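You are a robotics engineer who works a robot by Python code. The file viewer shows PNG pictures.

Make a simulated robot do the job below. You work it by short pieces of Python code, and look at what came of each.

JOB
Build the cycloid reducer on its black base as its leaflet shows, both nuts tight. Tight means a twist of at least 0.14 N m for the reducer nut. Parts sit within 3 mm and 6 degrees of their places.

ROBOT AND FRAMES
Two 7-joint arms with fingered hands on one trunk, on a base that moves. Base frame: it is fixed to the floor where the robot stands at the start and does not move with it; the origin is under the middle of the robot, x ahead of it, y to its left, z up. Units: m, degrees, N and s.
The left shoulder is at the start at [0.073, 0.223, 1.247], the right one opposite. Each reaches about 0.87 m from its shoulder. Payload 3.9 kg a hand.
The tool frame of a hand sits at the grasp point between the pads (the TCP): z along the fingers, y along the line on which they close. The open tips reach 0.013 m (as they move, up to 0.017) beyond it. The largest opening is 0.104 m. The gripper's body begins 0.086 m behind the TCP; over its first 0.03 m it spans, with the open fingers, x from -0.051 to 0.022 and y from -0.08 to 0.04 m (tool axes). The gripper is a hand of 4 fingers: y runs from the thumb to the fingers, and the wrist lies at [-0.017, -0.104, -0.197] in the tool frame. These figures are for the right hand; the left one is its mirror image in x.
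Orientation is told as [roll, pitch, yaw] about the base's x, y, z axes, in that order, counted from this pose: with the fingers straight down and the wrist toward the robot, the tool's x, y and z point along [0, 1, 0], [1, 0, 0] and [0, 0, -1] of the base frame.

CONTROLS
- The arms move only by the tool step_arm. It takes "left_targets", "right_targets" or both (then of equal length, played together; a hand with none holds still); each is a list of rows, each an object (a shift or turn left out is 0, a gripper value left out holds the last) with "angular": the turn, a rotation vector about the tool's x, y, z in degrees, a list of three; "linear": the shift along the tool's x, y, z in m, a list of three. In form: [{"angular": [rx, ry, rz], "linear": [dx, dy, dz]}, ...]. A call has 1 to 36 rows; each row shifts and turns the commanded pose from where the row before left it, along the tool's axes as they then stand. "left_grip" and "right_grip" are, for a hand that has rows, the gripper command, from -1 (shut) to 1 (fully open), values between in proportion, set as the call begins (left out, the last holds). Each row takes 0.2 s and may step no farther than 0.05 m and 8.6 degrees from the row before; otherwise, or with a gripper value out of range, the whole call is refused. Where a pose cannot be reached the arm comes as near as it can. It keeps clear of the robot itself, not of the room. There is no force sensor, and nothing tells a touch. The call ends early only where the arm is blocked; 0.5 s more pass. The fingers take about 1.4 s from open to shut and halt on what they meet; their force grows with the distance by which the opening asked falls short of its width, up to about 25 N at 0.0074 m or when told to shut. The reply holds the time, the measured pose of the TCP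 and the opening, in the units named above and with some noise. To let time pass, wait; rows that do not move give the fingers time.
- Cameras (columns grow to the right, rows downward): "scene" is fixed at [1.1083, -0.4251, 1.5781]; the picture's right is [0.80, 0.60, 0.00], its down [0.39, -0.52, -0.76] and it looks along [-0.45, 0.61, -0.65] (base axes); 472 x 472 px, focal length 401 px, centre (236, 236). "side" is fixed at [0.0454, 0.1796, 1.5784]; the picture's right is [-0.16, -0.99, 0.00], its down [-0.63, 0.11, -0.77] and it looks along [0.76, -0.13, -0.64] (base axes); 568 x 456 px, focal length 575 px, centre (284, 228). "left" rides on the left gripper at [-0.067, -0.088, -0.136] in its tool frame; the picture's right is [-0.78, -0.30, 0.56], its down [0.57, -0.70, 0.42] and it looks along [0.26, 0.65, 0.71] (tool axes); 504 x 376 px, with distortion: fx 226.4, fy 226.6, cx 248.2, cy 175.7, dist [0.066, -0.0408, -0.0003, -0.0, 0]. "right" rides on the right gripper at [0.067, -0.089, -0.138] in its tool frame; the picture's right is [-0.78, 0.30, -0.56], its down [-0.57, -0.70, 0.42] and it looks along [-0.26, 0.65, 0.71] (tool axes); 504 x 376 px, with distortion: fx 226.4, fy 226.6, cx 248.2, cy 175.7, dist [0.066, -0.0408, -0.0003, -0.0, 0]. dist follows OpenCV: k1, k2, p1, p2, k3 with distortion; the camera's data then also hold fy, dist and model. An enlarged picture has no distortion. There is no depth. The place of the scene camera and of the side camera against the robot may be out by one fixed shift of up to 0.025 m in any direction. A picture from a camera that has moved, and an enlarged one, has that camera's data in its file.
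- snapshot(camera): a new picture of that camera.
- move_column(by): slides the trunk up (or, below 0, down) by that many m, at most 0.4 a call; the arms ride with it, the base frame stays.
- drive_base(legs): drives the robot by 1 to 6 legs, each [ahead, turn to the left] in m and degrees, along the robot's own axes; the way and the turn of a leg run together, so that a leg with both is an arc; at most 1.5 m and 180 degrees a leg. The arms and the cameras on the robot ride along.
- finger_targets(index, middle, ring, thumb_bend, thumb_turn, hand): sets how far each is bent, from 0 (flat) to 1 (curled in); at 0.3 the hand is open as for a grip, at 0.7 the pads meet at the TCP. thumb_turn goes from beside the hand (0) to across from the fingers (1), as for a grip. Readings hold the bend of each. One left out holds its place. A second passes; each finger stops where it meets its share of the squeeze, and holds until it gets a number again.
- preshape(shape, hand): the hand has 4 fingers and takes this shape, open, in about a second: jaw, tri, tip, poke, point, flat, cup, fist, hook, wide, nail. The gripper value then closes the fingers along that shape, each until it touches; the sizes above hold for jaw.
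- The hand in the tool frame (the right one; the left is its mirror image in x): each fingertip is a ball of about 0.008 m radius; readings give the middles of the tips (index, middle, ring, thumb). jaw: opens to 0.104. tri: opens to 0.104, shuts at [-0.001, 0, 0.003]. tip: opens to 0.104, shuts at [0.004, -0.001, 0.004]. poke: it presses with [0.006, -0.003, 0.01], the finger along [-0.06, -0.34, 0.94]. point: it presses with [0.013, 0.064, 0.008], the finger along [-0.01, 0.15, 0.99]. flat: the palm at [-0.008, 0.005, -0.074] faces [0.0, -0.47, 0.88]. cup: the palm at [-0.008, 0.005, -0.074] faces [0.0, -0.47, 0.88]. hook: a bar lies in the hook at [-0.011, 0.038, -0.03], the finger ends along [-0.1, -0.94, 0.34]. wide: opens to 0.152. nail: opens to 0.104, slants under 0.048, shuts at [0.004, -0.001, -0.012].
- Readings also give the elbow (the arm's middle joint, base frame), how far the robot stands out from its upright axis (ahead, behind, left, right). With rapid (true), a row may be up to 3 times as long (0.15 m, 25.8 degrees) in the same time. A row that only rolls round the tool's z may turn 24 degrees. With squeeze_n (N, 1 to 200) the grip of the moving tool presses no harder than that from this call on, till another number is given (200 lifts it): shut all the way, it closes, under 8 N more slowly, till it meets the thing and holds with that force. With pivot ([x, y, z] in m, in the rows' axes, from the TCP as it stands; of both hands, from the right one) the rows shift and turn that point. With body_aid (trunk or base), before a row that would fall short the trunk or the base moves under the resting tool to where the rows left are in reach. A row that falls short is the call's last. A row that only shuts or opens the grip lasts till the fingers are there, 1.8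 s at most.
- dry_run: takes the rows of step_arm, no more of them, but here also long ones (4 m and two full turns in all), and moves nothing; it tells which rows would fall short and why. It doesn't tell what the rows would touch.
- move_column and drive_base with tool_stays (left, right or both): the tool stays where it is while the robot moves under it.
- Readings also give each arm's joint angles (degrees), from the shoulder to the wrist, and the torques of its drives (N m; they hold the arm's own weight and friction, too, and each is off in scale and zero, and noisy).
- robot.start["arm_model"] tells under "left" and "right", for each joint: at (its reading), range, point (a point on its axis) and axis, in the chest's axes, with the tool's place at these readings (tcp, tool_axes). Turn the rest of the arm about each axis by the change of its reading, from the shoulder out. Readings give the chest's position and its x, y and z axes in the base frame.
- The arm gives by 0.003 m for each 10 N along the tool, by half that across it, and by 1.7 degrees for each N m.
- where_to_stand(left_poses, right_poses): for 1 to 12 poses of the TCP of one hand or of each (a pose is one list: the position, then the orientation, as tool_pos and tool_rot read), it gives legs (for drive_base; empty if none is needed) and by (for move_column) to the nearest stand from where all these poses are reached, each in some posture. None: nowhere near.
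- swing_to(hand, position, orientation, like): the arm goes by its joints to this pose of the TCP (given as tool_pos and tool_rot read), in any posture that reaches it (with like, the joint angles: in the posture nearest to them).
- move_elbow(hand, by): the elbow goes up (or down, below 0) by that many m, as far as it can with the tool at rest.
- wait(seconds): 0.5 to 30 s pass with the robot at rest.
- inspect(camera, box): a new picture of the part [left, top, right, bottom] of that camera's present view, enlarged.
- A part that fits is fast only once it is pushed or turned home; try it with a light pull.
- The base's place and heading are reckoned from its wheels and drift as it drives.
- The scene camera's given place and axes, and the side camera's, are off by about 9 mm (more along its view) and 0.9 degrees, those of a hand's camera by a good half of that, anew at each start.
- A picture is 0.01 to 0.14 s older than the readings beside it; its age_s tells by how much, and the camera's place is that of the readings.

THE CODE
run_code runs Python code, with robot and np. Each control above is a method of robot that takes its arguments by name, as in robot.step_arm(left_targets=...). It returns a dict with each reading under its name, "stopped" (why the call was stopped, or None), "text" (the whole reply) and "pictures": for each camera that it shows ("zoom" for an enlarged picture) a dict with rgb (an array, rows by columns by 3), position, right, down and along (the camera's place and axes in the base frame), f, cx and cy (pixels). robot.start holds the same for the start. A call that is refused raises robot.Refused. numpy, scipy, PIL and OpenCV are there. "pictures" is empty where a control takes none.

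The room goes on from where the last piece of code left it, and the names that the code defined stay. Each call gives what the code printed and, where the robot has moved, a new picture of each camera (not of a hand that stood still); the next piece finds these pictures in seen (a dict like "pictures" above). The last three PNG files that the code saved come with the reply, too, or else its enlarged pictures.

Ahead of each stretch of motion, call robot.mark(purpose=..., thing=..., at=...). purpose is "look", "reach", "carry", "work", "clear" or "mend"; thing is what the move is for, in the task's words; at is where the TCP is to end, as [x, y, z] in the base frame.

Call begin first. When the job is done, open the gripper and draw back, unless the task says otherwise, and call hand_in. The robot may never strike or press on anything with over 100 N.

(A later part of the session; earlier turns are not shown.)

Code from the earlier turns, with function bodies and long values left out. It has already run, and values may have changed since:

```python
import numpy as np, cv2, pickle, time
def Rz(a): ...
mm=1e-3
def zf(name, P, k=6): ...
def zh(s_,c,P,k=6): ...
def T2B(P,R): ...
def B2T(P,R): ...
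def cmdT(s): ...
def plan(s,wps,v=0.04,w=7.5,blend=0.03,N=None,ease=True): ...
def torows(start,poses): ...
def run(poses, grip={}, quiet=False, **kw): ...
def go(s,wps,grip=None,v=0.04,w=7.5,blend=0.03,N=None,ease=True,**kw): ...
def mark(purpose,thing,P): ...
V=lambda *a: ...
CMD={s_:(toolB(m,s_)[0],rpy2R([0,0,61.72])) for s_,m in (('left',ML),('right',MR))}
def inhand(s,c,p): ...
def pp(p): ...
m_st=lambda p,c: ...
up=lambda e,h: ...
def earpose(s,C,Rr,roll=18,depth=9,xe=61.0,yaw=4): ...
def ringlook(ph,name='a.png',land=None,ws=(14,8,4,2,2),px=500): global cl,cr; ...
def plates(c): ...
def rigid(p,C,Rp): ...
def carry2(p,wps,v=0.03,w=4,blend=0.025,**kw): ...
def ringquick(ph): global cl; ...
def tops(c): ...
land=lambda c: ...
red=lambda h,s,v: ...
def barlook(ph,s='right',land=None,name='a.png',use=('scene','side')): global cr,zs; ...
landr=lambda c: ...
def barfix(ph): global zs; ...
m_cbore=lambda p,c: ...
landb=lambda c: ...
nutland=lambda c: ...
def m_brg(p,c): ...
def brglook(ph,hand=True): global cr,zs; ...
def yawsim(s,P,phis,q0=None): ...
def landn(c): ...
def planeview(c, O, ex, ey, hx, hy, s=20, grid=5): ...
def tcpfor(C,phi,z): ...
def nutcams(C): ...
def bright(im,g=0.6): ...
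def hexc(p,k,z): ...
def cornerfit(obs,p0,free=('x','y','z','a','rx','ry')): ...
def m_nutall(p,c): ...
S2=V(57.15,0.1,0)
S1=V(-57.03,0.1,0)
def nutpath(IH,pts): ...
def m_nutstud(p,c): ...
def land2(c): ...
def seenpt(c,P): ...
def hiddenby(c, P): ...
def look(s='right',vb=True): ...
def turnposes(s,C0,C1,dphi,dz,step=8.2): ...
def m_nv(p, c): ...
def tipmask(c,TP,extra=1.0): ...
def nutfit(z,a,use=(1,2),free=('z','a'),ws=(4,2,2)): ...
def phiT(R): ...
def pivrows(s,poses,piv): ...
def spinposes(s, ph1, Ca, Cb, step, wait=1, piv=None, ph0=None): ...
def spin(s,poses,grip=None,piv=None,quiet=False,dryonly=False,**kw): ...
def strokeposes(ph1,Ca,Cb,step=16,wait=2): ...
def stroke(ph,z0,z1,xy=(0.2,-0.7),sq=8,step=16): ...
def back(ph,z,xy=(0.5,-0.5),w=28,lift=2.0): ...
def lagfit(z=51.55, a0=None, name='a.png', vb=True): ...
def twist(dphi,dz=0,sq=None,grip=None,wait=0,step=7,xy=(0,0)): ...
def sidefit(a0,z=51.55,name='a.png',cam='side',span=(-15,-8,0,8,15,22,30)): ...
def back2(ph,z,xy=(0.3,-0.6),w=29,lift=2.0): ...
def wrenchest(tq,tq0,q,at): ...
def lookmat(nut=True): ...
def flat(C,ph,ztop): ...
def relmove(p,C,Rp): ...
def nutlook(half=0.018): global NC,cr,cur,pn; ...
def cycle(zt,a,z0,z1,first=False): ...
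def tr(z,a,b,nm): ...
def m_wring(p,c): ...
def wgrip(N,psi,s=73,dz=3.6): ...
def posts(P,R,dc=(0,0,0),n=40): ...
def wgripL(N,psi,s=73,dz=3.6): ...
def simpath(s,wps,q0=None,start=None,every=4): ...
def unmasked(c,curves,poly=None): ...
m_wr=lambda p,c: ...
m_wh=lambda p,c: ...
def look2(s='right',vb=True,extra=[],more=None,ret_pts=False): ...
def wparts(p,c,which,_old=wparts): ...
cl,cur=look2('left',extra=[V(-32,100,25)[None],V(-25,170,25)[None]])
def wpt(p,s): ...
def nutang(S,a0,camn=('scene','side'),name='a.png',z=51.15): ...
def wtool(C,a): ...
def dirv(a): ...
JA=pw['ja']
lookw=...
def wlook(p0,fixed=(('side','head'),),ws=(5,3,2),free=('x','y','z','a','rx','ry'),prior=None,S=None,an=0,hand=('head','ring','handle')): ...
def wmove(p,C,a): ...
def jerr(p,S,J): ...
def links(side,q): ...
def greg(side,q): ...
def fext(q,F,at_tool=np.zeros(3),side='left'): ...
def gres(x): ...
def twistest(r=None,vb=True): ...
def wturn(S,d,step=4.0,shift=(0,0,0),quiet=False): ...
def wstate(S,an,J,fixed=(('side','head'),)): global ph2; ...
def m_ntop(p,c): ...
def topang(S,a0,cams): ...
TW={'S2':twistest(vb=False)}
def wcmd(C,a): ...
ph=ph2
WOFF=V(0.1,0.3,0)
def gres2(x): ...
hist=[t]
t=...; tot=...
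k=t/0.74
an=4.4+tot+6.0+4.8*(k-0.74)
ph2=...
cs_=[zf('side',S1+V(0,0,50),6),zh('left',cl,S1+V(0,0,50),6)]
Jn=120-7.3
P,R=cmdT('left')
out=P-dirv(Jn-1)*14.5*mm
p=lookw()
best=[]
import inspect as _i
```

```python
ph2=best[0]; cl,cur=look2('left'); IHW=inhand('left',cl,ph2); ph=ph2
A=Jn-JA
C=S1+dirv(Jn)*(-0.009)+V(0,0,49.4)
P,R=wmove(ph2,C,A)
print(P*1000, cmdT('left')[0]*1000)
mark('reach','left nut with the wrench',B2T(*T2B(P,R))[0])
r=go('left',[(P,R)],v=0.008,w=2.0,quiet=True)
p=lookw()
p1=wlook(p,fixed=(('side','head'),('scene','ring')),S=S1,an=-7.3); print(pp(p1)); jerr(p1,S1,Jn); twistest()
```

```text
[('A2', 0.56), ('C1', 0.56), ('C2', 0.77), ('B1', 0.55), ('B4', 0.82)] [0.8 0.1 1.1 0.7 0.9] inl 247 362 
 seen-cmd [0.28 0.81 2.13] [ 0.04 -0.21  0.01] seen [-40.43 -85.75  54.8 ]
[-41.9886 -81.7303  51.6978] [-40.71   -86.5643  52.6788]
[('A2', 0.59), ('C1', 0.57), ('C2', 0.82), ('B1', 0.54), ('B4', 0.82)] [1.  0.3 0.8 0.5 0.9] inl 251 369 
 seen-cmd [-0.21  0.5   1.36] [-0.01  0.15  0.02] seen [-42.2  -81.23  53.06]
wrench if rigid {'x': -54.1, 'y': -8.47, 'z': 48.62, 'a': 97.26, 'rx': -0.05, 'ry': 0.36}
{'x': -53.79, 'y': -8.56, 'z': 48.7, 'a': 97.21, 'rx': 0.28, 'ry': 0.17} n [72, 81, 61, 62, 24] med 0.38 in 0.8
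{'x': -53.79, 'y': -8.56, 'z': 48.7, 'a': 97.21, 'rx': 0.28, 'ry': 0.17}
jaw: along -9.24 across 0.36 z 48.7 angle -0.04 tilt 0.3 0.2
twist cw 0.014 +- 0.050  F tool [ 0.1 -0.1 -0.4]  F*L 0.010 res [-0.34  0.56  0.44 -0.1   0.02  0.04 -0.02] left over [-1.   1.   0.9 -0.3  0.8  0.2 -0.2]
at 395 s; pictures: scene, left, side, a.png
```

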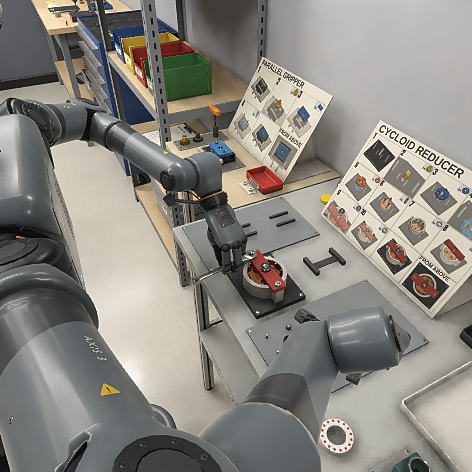

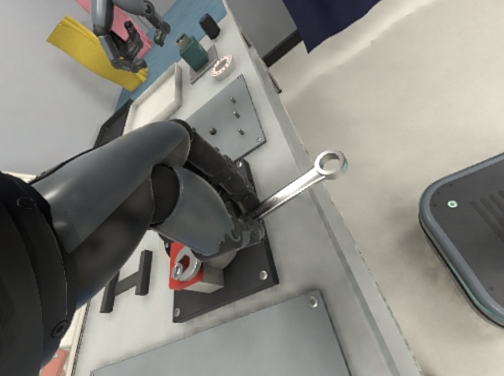

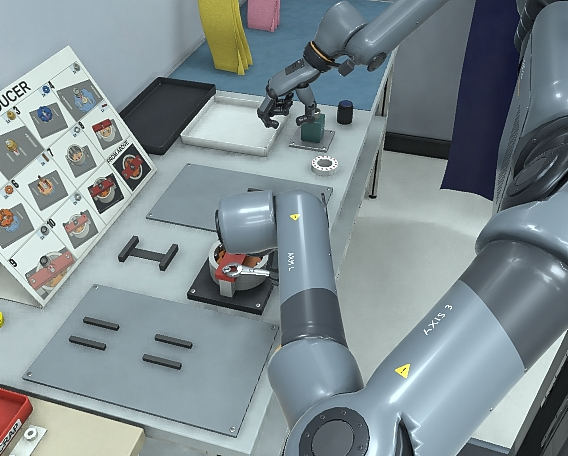

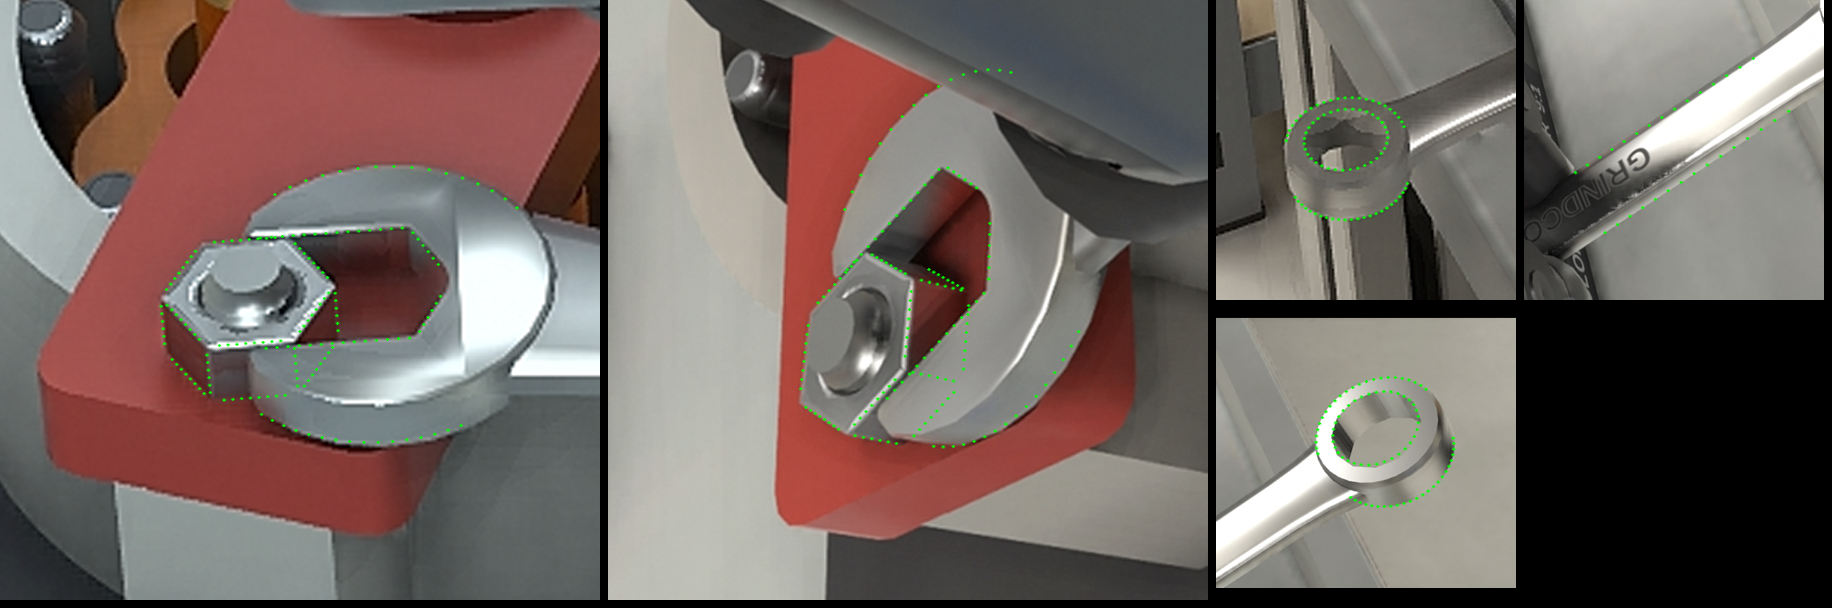

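```python
ph2=p1; IHW=inhand('left',cl,ph2); ph=ph2
C=S1+dirv(Jn)*(-0.0003)+V(0,0,49.4)
P,R=wmove(ph2,C,A)
mark('reach','left nut with the wrench',B2T(*T2B(P,R))[0])
r=go('left',[(P,R)],v=0.006,w=2.0,quiet=True)
p=lookw()
p1=wlook(p,fixed=(('side','head'),('scene','ring')),S=S1,an=-7.3); jerr(p1,S1,Jn); twistest()
```

```text
[('A2', 0.66), ('C1', 0.55), ('C2', 0.81), ('B1', 0.57), ('B2', 0.66), ('B4', 0.83)] [6.  0.4 0.6 3.  1.1 3.7] inl 312 437 
 seen-cmd [0.54 0.8  0.28] [ 0.03 -0.16 -0.02] seen [-44.53 -72.52  53.07]
wrench if rigid {'x': -56.08, 'y': 0.14, 'z': 48.31, 'a': 97.21, 'rx': 0.04, 'ry': -0.31}
{'x': -56.16, 'y': 0.12, 'z': 47.93, 'a': 96.95, 'rx': -0.64, 'ry': -0.52} n [71, 77, 61, 61, 23] med 0.35 in 0.76
jaw: along -0.31 across -0.81 z 47.93 angle -0.3 tilt -0.6 -0.5
twist cw -0.042 +- 0.050  F tool [ 0.  -0.7 -0.6]  F*L 0.052 res [ 0.68 -0.61  0.07 -0.1  -0.16 -0.09  0.05] left over [ 1.2 -1.9 -0.5  0.2 -0.8 -0.5  0.2]
at 396 s; pictures: scene, left, side, a.png
```

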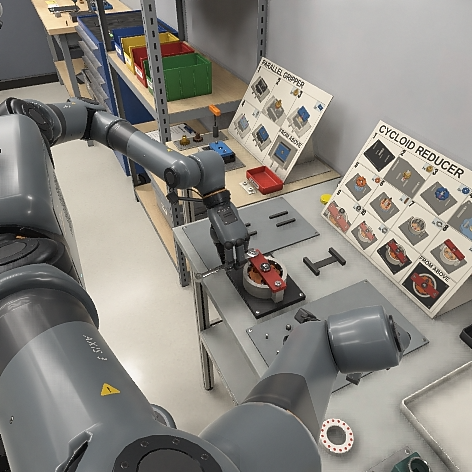

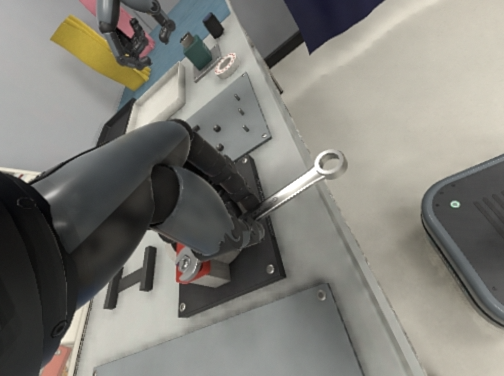

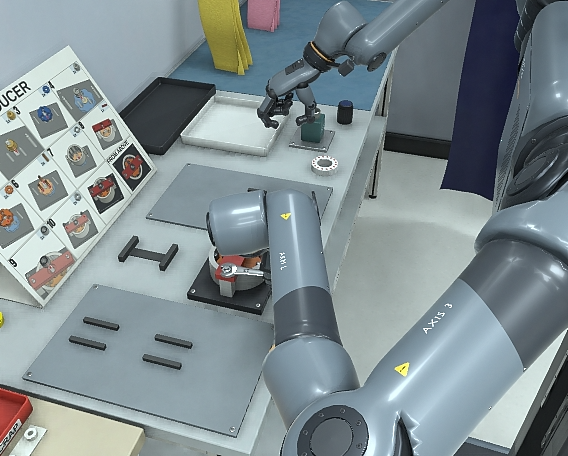

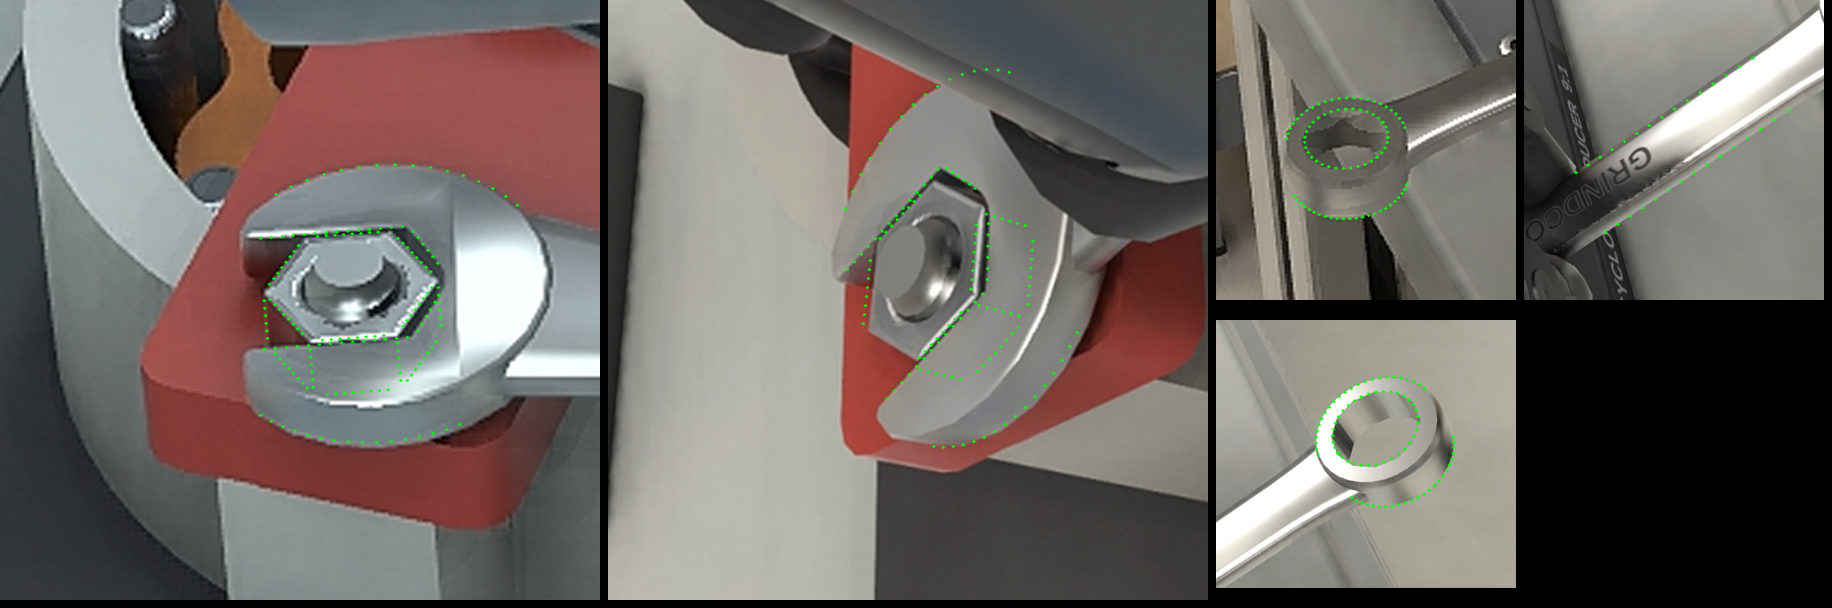

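```python
ph2=p1; IHW=inhand('left',cl,ph2); ph=ph2
sh=dirv(Jn+90)*0.5+np.array([0,0,1.7])
r=wturn(S1,-4,step=2.0,shift=tuple(sh),quiet=True)
p=lookw()
p1=wlook(p,fixed=(('side','head'),('scene','ring')),S=S1,an=-7.3); jerr(p1,S1,Jn); twistest()
```

```text
[('A2', 0.71), ('C1', 0.55), ('C2', 0.77), ('B1', 0.57), ('B4', 0.81)] [1.3 0.2 0.9 0.5 0.7] inl 250 378 
 seen-cmd [1.59 0.97 1.68] [ 0.13 -0.24  0.37] seen [-49.1  -73.19  56.17]
wrench if rigid {'x': -56.14, 'y': 0.04, 'z': 51.16, 'a': 93.34, 'rx': -0.56, 'ry': -0.55}
{'x': -56.01, 'y': 0.59, 'z': 51.55, 'a': 93.61, 'rx': 0.29, 'ry': -2.82} n [22, 75, 22, 20, 8] med 0.37 in 0.73
jaw: along 0.06 across -1.13 z 51.55 angle -3.64 tilt 0.3 -2.8
twist cw 0.275 +- 0.049  F tool [ 0.6 -3.2 -0.4]  F*L 0.238 res [ 0.22  2.21  0.07 -1.08 -0.26 -0.5  -0.1 ] left over [ 0.8  1.4 -0.1 -0.4  0.9  0.2 -0.2]
at 397 s; pictures: scene, left, side, a.png
```

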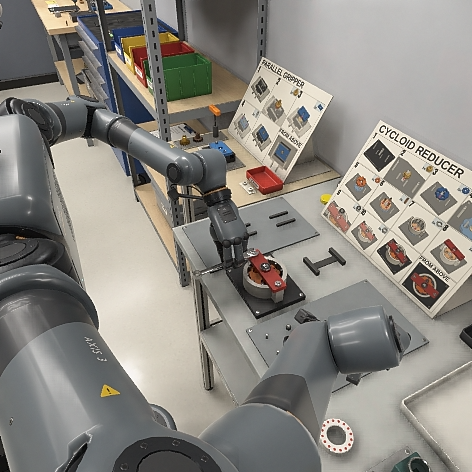

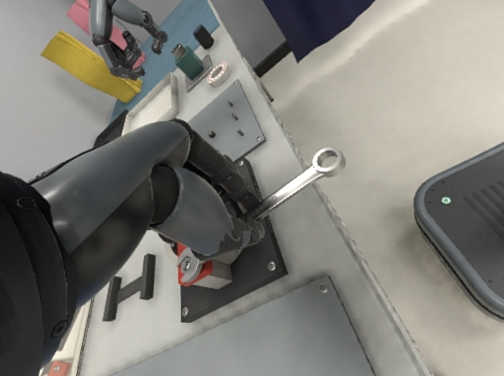

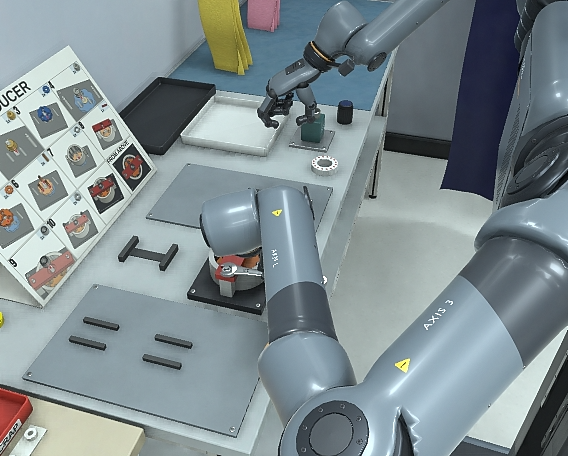

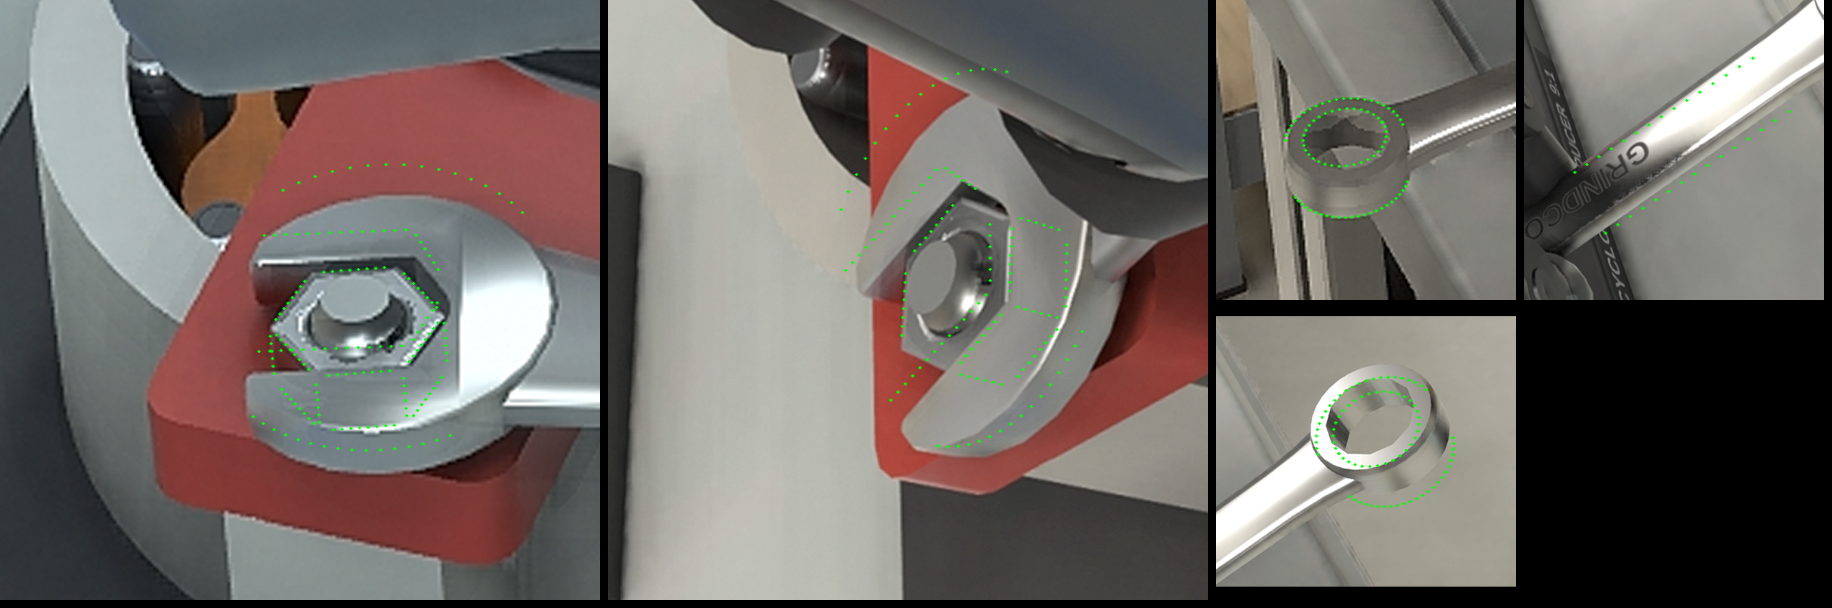

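```python
def wbest(p,S,an,J,starts):
    global best
    res=[]
    for d in starts:
        q=dict(p); q.update(d); res.append(wlook(q,fixed=(('side','head'),('scene','ring')),S=S,an=an))
    return res
res=wbest(p,S1,-7.3,Jn,[dict(x=-56.6,y=0,z=49.3,a=94.5,rx=1.0,ry=-1.5),dict(x=-56.6,y=0,z=49.0,a=95.5,rx=0.0,ry=-2.0)])
for q in res: jerr(q,S1,Jn)
```

```text
{'x': -57.43, 'y': -0.26, 'z': 50.04, 'a': 94.57, 'rx': 0.7, 'ry': 0.67} n [72, 48, 60, 15, 3] med 0.67 in 0.66
{'x': -57.11, 'y': 0.07, 'z': 49.65, 'a': 95.38, 'rx': -0.23, 'ry': 0.74} n [71, 39, 59, 40, 26] med 0.4 in 0.68
jaw: along -0.17 across 0.51 z 50.04 angle -2.69 tilt 0.7 0.7
jaw: along 0.0 across 0.08 z 49.65 angle -1.87 tilt -0.2 0.7
at 397 s; pictures: a.png
```

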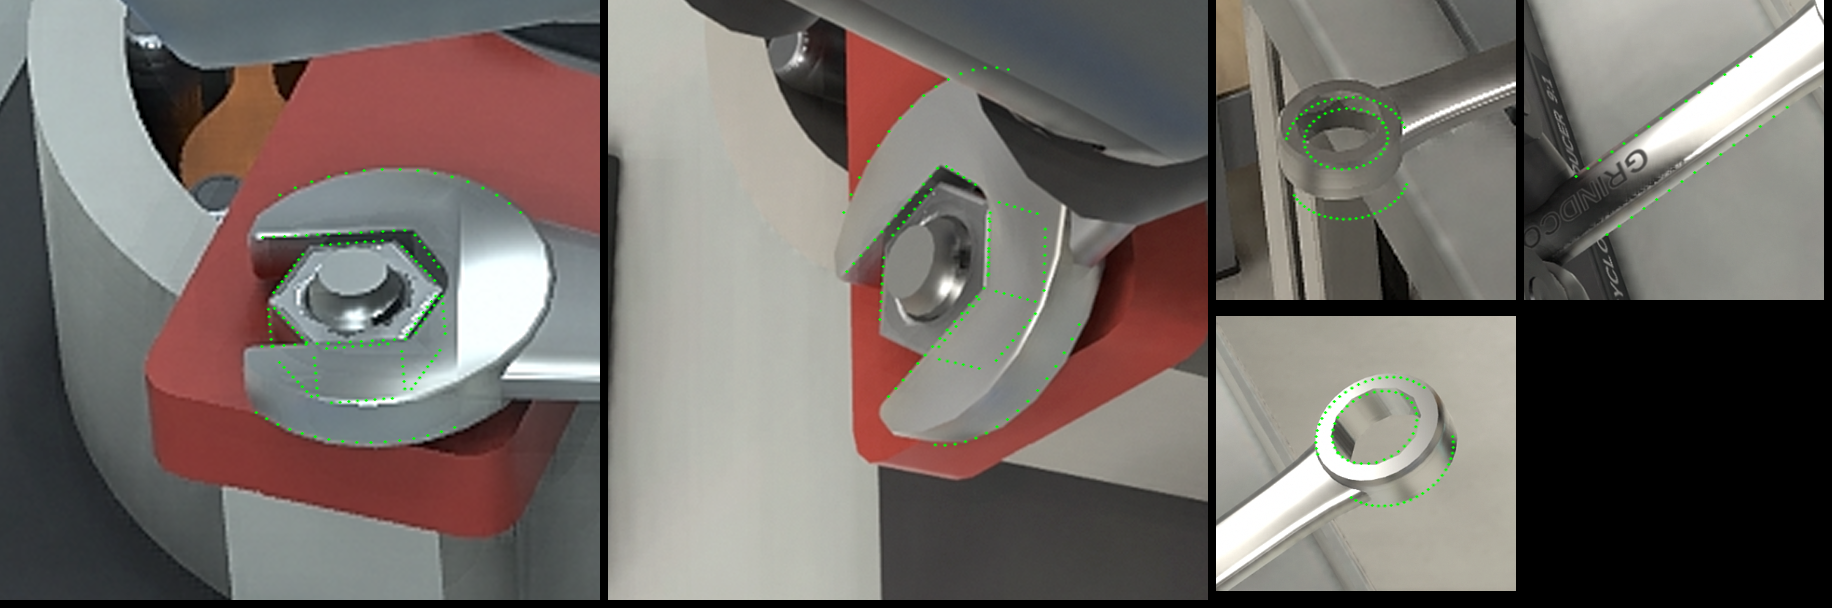

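```python
c=zf('side',S1+V(0,0,50),6); q0=topang(S1,-7.3,[c])
r=wturn(S1,-4,step=2.0,shift=(0,0,-0.2),quiet=True)
twistest()
p=lookw()
c=zf('side',S1+V(0,0,50),6); q1=topang(S1,-8.5,[c])
p1=wlook(dict(p,x=-57,y=0,z=49.6,a=93.5,rx=1.0,ry=0.5),fixed=(('side','head'),('scene','ring')),S=S1,an=q1['a']); jerr(p1,S1,Jn)
```

```text
nut angle [-8.5, -7.8, -7.9, -7.8, -7.1]
twist cw 0.566 +- 0.048  F tool [-0.8 -7.4 -0.3]  F*L 0.551 res [-1.95  5.05 -0.97 -1.31 -0.48 -1.35 -0.08] left over [-1.6  3.6 -1.2  1.4 -0.3  0.8 -0.2]
[('A2', 0.74), ('C1', 0.55), ('C2', 0.8), ('B1', 0.57), ('B4', 0.81)] [1.4 0.3 0.8 0.9 0.9] inl 250 343 
 seen-cmd [4.04 1.1  2.  ] [-0.03 -0.46  0.09] seen [-51.87 -73.32  56.29]
wrench if rigid {'x': -53.4, 'y': 0.23, 'z': 51.09, 'a': 89.05, 'rx': -0.74, 'ry': -0.72}
nut angle [-9.4, -8.6, -8.4, -8.2, -7.4]
{'x': -57.45, 'y': -0.37, 'z': 50.06, 'a': 93.84, 'rx': 1.58, 'ry': 0.56} n [72, 39, 55, 18, 4] med 0.61 in 0.66
jaw: along -0.27 across 0.57 z 50.06 angle -3.41 tilt 1.6 0.6
at 398 s; pictures: scene, left, side, a.png
```

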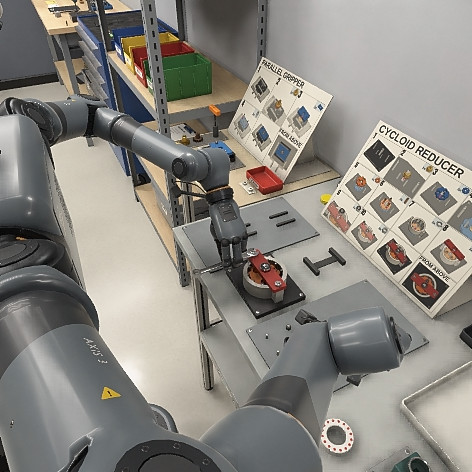

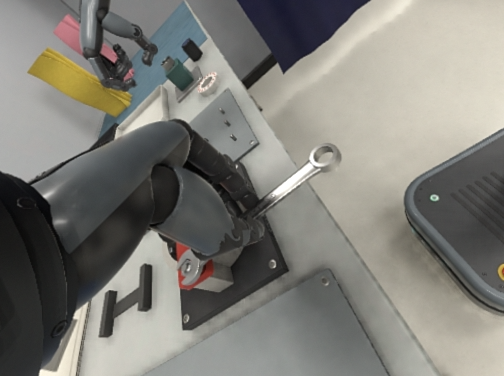

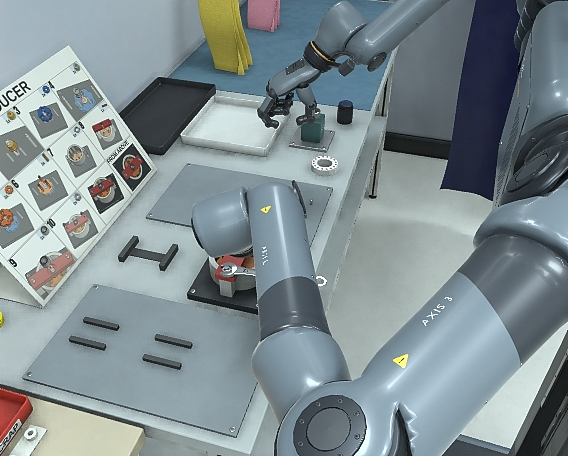

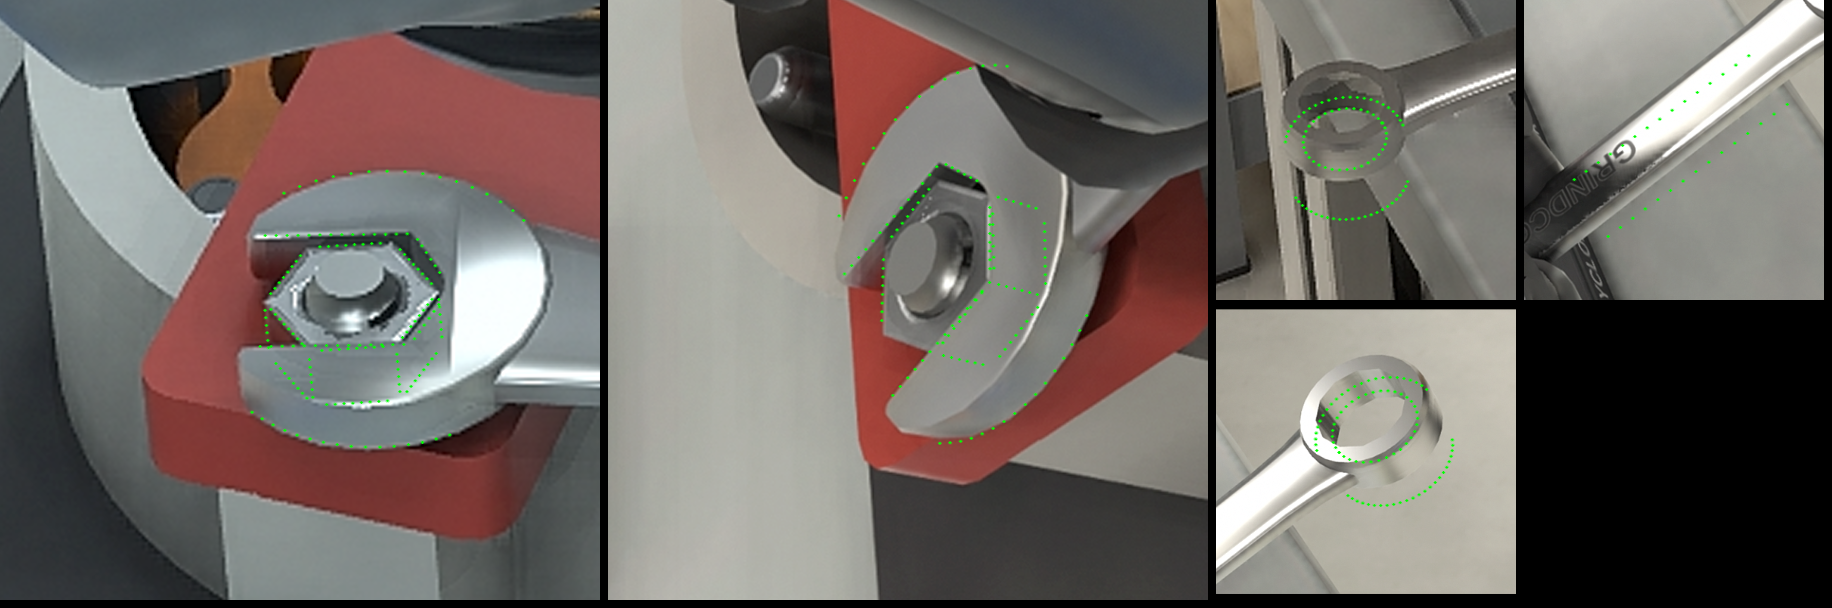

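```python
P,R=cmdT('left'); C=S1+WOFF; ps=[]
for t in (0.35,0.7,1.0):
    Qz=Rz(6.7*t); ps.append(T2B(C+Qz@(P-C),Qz@R))
mark('clear','wrench off the left nut',B2T(*ps[-1])[0]); r=run({'left':ps},quiet=True)
twistest()
p=lookw()
c=zf('side',S1+V(0,0,50),6); q1=topang(S1,-8.3,[c])
p1=wlook(dict(p,x=-56.8,y=0,z=49.6,a=96,rx=0.0,ry=-0.5),fixed=(('side','head'),('scene','ring')),S=S1,an=q1['a']); jerr(p1,S1,Jn)
```

```text
twist cw 0.019 +- 0.050  F tool [0.9 1.1 1.7]  F*L -0.080 res [-0.36 -0.88 -0.41 -0.19 -0.07  0.06 -0.04] left over [-0.3 -1.2 -0.3  0.3 -0.8 -0.2  0.1]
[('A2', 0.66), ('C1', 0.55), ('C2', 0.8), ('B1', 0.56), ('B4', 0.81)] [1.1 0.2 0.9 1.  0.7] inl 268 422 
 seen-cmd [-0.36  0.39  1.36] [-0.1  -0.15  0.21] seen [-47.55 -73.4   55.66]
wrench if rigid {'x': -57.83, 'y': -0.56, 'z': 50.36, 'a': 95.88, 'rx': -0.77, 'ry': -0.49}
nut angle [-8.9, -8.6, -8.1, -8.0, -7.9]
{'x': -57.32, 'y': -0.41, 'z': 50.03, 'a': 96.0, 'rx': -0.27, 'ry': 0.9} n [72, 37, 58, 42, 27] med 0.37 in 0.75
jaw: along -0.35 across 0.47 z 50.03 angle -1.25 tilt -0.3 0.9
at 399 s; pictures: scene, left, side, a.png
```

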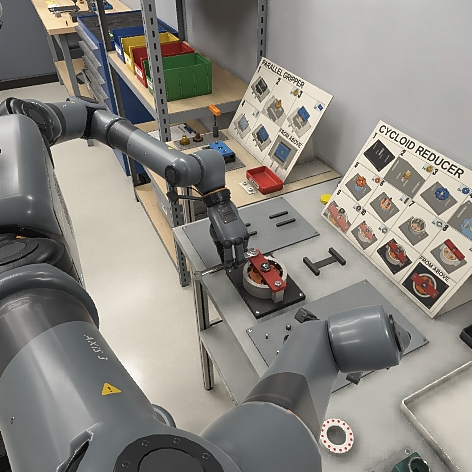

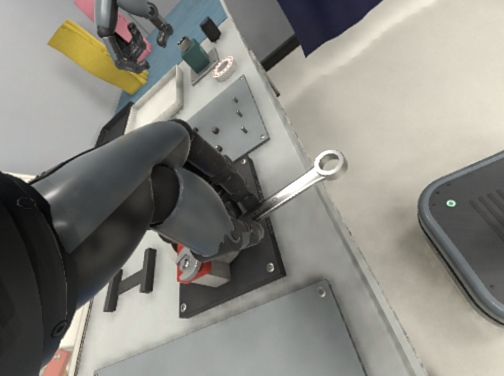

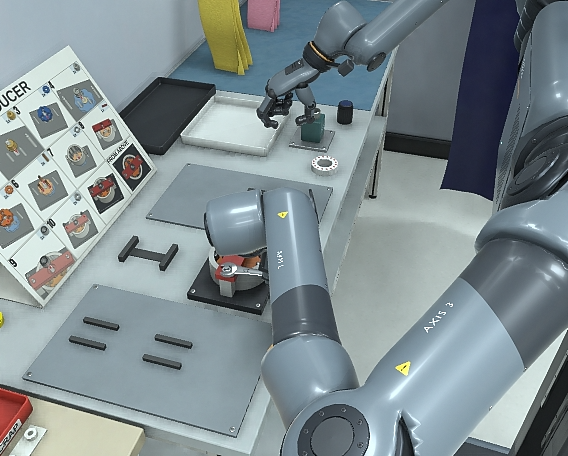

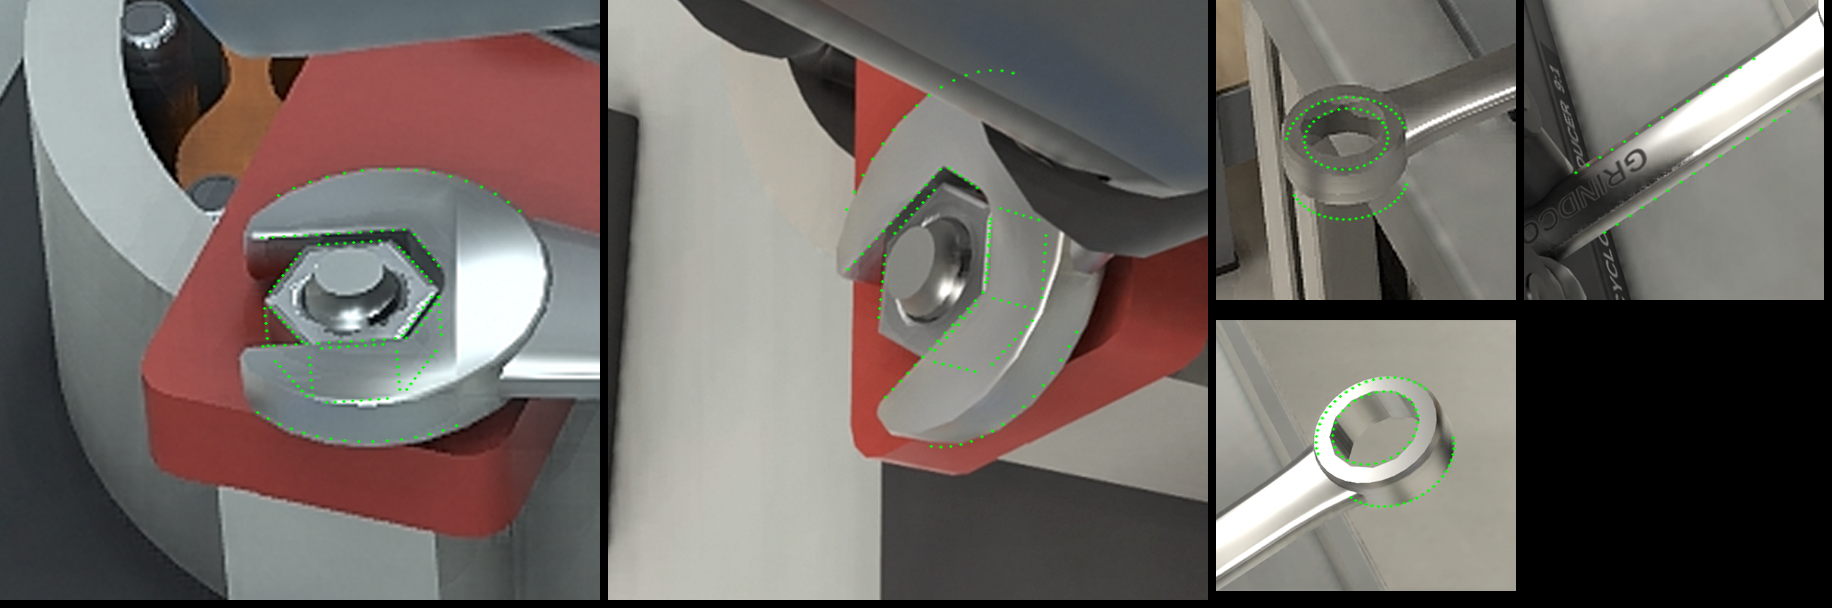

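```python
p1b=wlook(dict(p1,rx=-1.0,ry=-0.3),fixed=(('side','head'),('scene','ring')),S=S1,an=-8.1); jerr(p1b,S1,Jn)
J2=103.7; A2=J2-JA
pc=dict(p1b)
P0,R0=cmdT('left')
wps=[(P0+dirv(Jn-0.8)*(-0.010)+V(0,0,6),R0),
     wmove(pc,V(-35,-22,70),94),
     wmove(pc,V(40,-24,70),A2+1),
     wmove(pc,S2+dirv(J2)*(-0.019)+V(0,0,62),A2),
     wmove(pc,S2+dirv(J2)*(-0.018)+V(0,0,53),A2)]
for P,R in wps: print(np.round(P*1000,1))
import inspect as _i
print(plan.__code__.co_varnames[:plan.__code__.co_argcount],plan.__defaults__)
```

```text
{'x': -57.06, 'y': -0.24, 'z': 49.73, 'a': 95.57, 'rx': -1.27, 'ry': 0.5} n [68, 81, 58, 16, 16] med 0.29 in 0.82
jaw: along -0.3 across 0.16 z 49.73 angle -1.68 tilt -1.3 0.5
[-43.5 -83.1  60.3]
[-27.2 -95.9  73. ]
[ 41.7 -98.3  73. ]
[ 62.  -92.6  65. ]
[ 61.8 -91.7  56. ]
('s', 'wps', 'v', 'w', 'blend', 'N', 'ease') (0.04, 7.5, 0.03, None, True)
at 399 s; pictures: a.png
```

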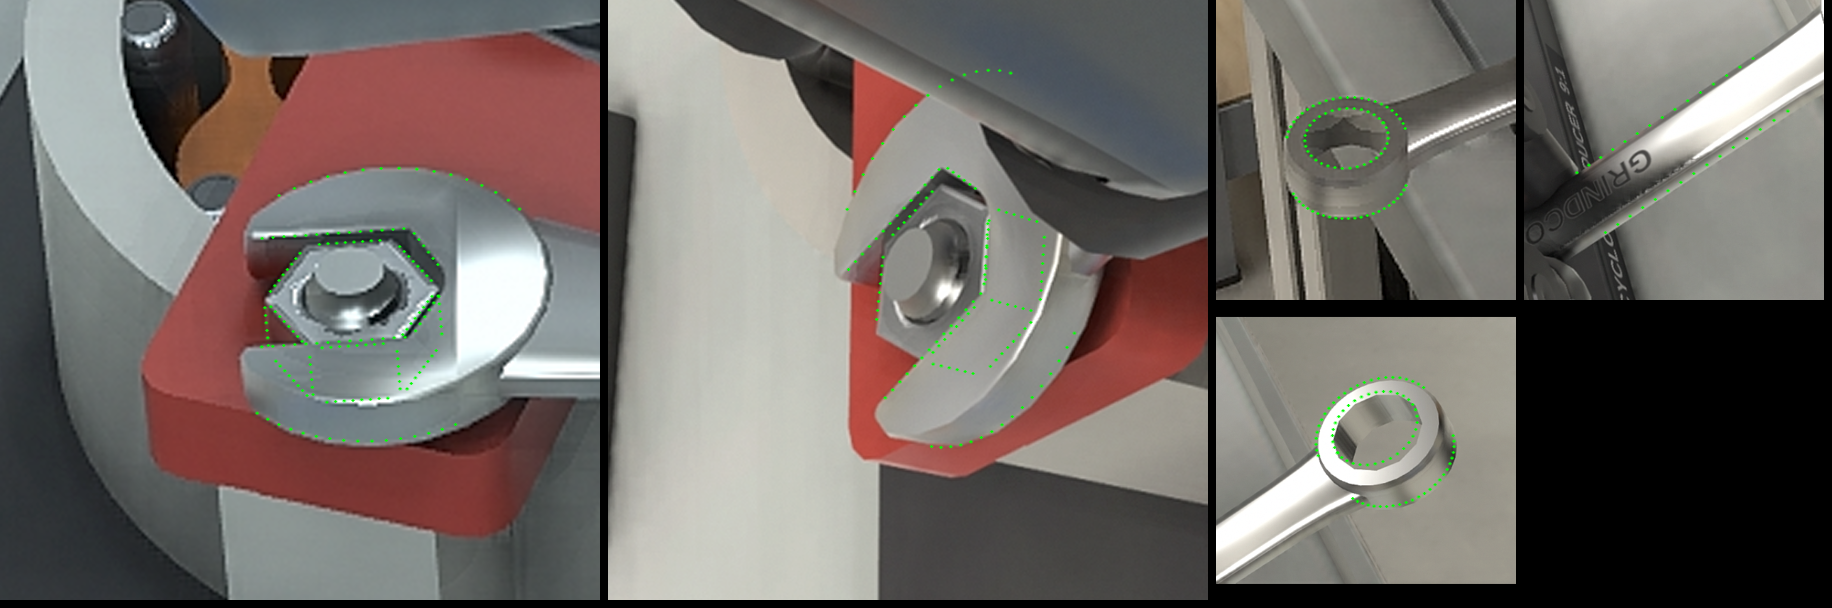

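```python
ph2=pc; IHW=inhand('left',cl,ph2); ph=ph2
wps[0]=(P0+dirv(Jn-0.8)*(-0.012)+V(0,0,9),R0)
pl=plan('left',wps,v=0.018,w=5,blend=0.008)
print(len(pl)); print(np.round([B2T(*q)[0]*1000 for q in pl],1))
t=robot.dry_run(left_targets=torows(CMD['left'],pl))['text']; print(t[:200])
if t.startswith('every row'):
    mark('reach','right nut with the wrench',wps[-1][0])
    r=run({'left':pl},quiet=True)
    p=lookw()
    p1=wlook(p,fixed=(('side','head'),('scene','ring')),S=S2,an=-16.3); jerr(p1,S2,J2); twistest()
```

```text
10
[[-45.2 -78.7  58.3]
 [-38.8 -87.5  65.6]
 [-25.9 -95.1  72.3]
 [ -9.5 -96.5  73. ]
 [  7.1 -97.1  73. ]
 [ 23.7 -97.6  73. ]
 [ 40.2 -97.8  72.5]
 [ 55.6 -94.4  67.5]
 [ 61.9 -92.1  60.1]
 [ 61.8 -91.7  56. ]]
every row is in reach
left fingertips at the last pose, as now bent (base frame): [[0.783, 0.0, 0.928], [0.793, 0.017, 0.929], [0.783, 0.041, 0.996], [0.765, 0.019, 0.928]]
[('C2', 0.7), ('C4', 0.88)] [1.3 1. ] inl 165 225 
 seen-cmd [ 0.57 -0.18  0.48] [-0.13  0.08  0.03] seen [ 62.36 -91.85  56.49]
wrench if rigid {'x': 62.52, 'y': -17.97, 'z': 52.1, 'a': 88.07, 'rx': -0.01, 'ry': 0.22}
{'x': 62.48, 'y': -18.03, 'z': 52.37, 'a': 87.76, 'rx': -0.47, 'ry': 0.02} n [65, 83, 52, 14, 14] med 0.32 in 0.82
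jaw: along -18.88 across -0.89 z 52.37 angle -0.49 tilt -0.5 0.0
twist cw -0.017 +- 0.052  F tool [-0.1 -0.5 -1.1]  F*L 0.034 res [-0.12  0.31  0.3   0.32 -0.15  0.03 -0.  ] left over [-0.8  0.4 -0.3  0.6 -0.5  0.1  0. ]
at 401 s; pictures: scene, left, side, a.png
```

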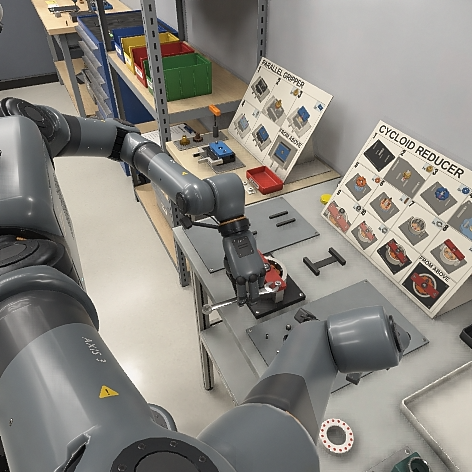

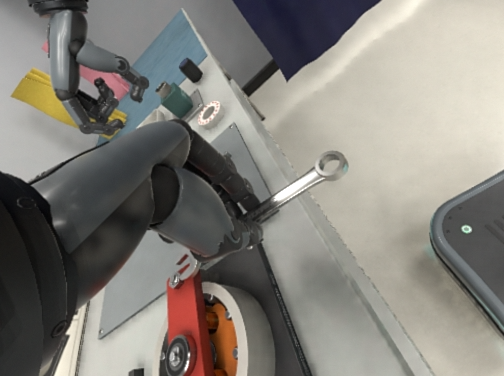

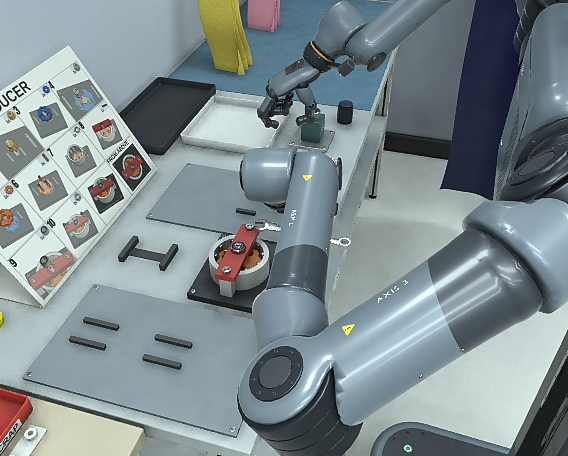

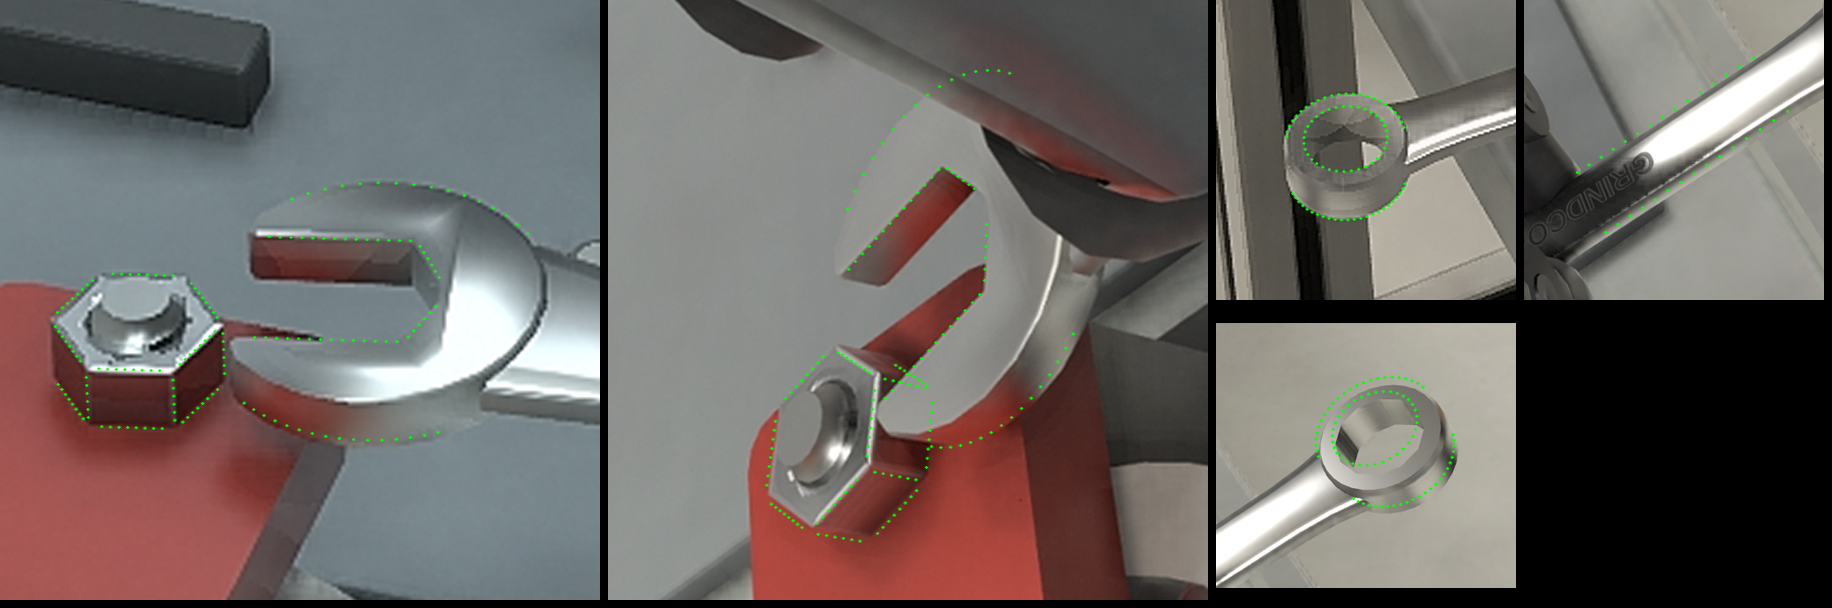

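```python
ph2=p1; IHW=inhand('left',cl,ph2); ph=ph2
wps=[wmove(ph2,S2+dirv(J2)*(-0.015)+V(0,0,50.2),A2),wmove(ph2,S2+dirv(J2)*(-0.0095)+V(0,0,49.7),A2)]
mark('reach','right nut with the wrench',wps[-1][0])
r=go('left',wps,v=0.005,w=2.0,blend=0.002,quiet=True)
p=lookw()
p1=wlook(p,fixed=(('side','head'),('scene','ring')),S=S2,an=-16.3); jerr(p1,S2,J2); twistest()
```

```text
[('C1', 0.47), ('C2', 0.69), ('C4', 0.87)] [0.2 1.3 1. ] inl 170 231 
 seen-cmd [ 0.7  -0.23  1.32] [-0.26  0.11  0.08] seen [ 60.04 -83.03  54.06]
wrench if rigid {'x': 59.46, 'y': -9.19, 'z': 50.37, 'a': 88.31, 'rx': -0.13, 'ry': 0.03}
{'x': 59.42, 'y': -9.15, 'z': 50.18, 'a': 88.49, 'rx': 0.08, 'ry': -0.07} n [39, 83, 52, 17, 15] med 0.4 in 0.72
jaw: along -9.52 across -0.02 z 50.18 angle 0.24 tilt 0.1 -0.1
twist cw 0.090 +- 0.052  F tool [-0.2 -0.2 -0.5]  F*L 0.013 res [ 0.64 -0.85  0.17  0.07  0.01 -0.03 -0.06] left over [ 1.  -1.6  0.3 -0.5  0.1 -0.4  0.1]
at 402 s; pictures: scene, left, side, a.png
```

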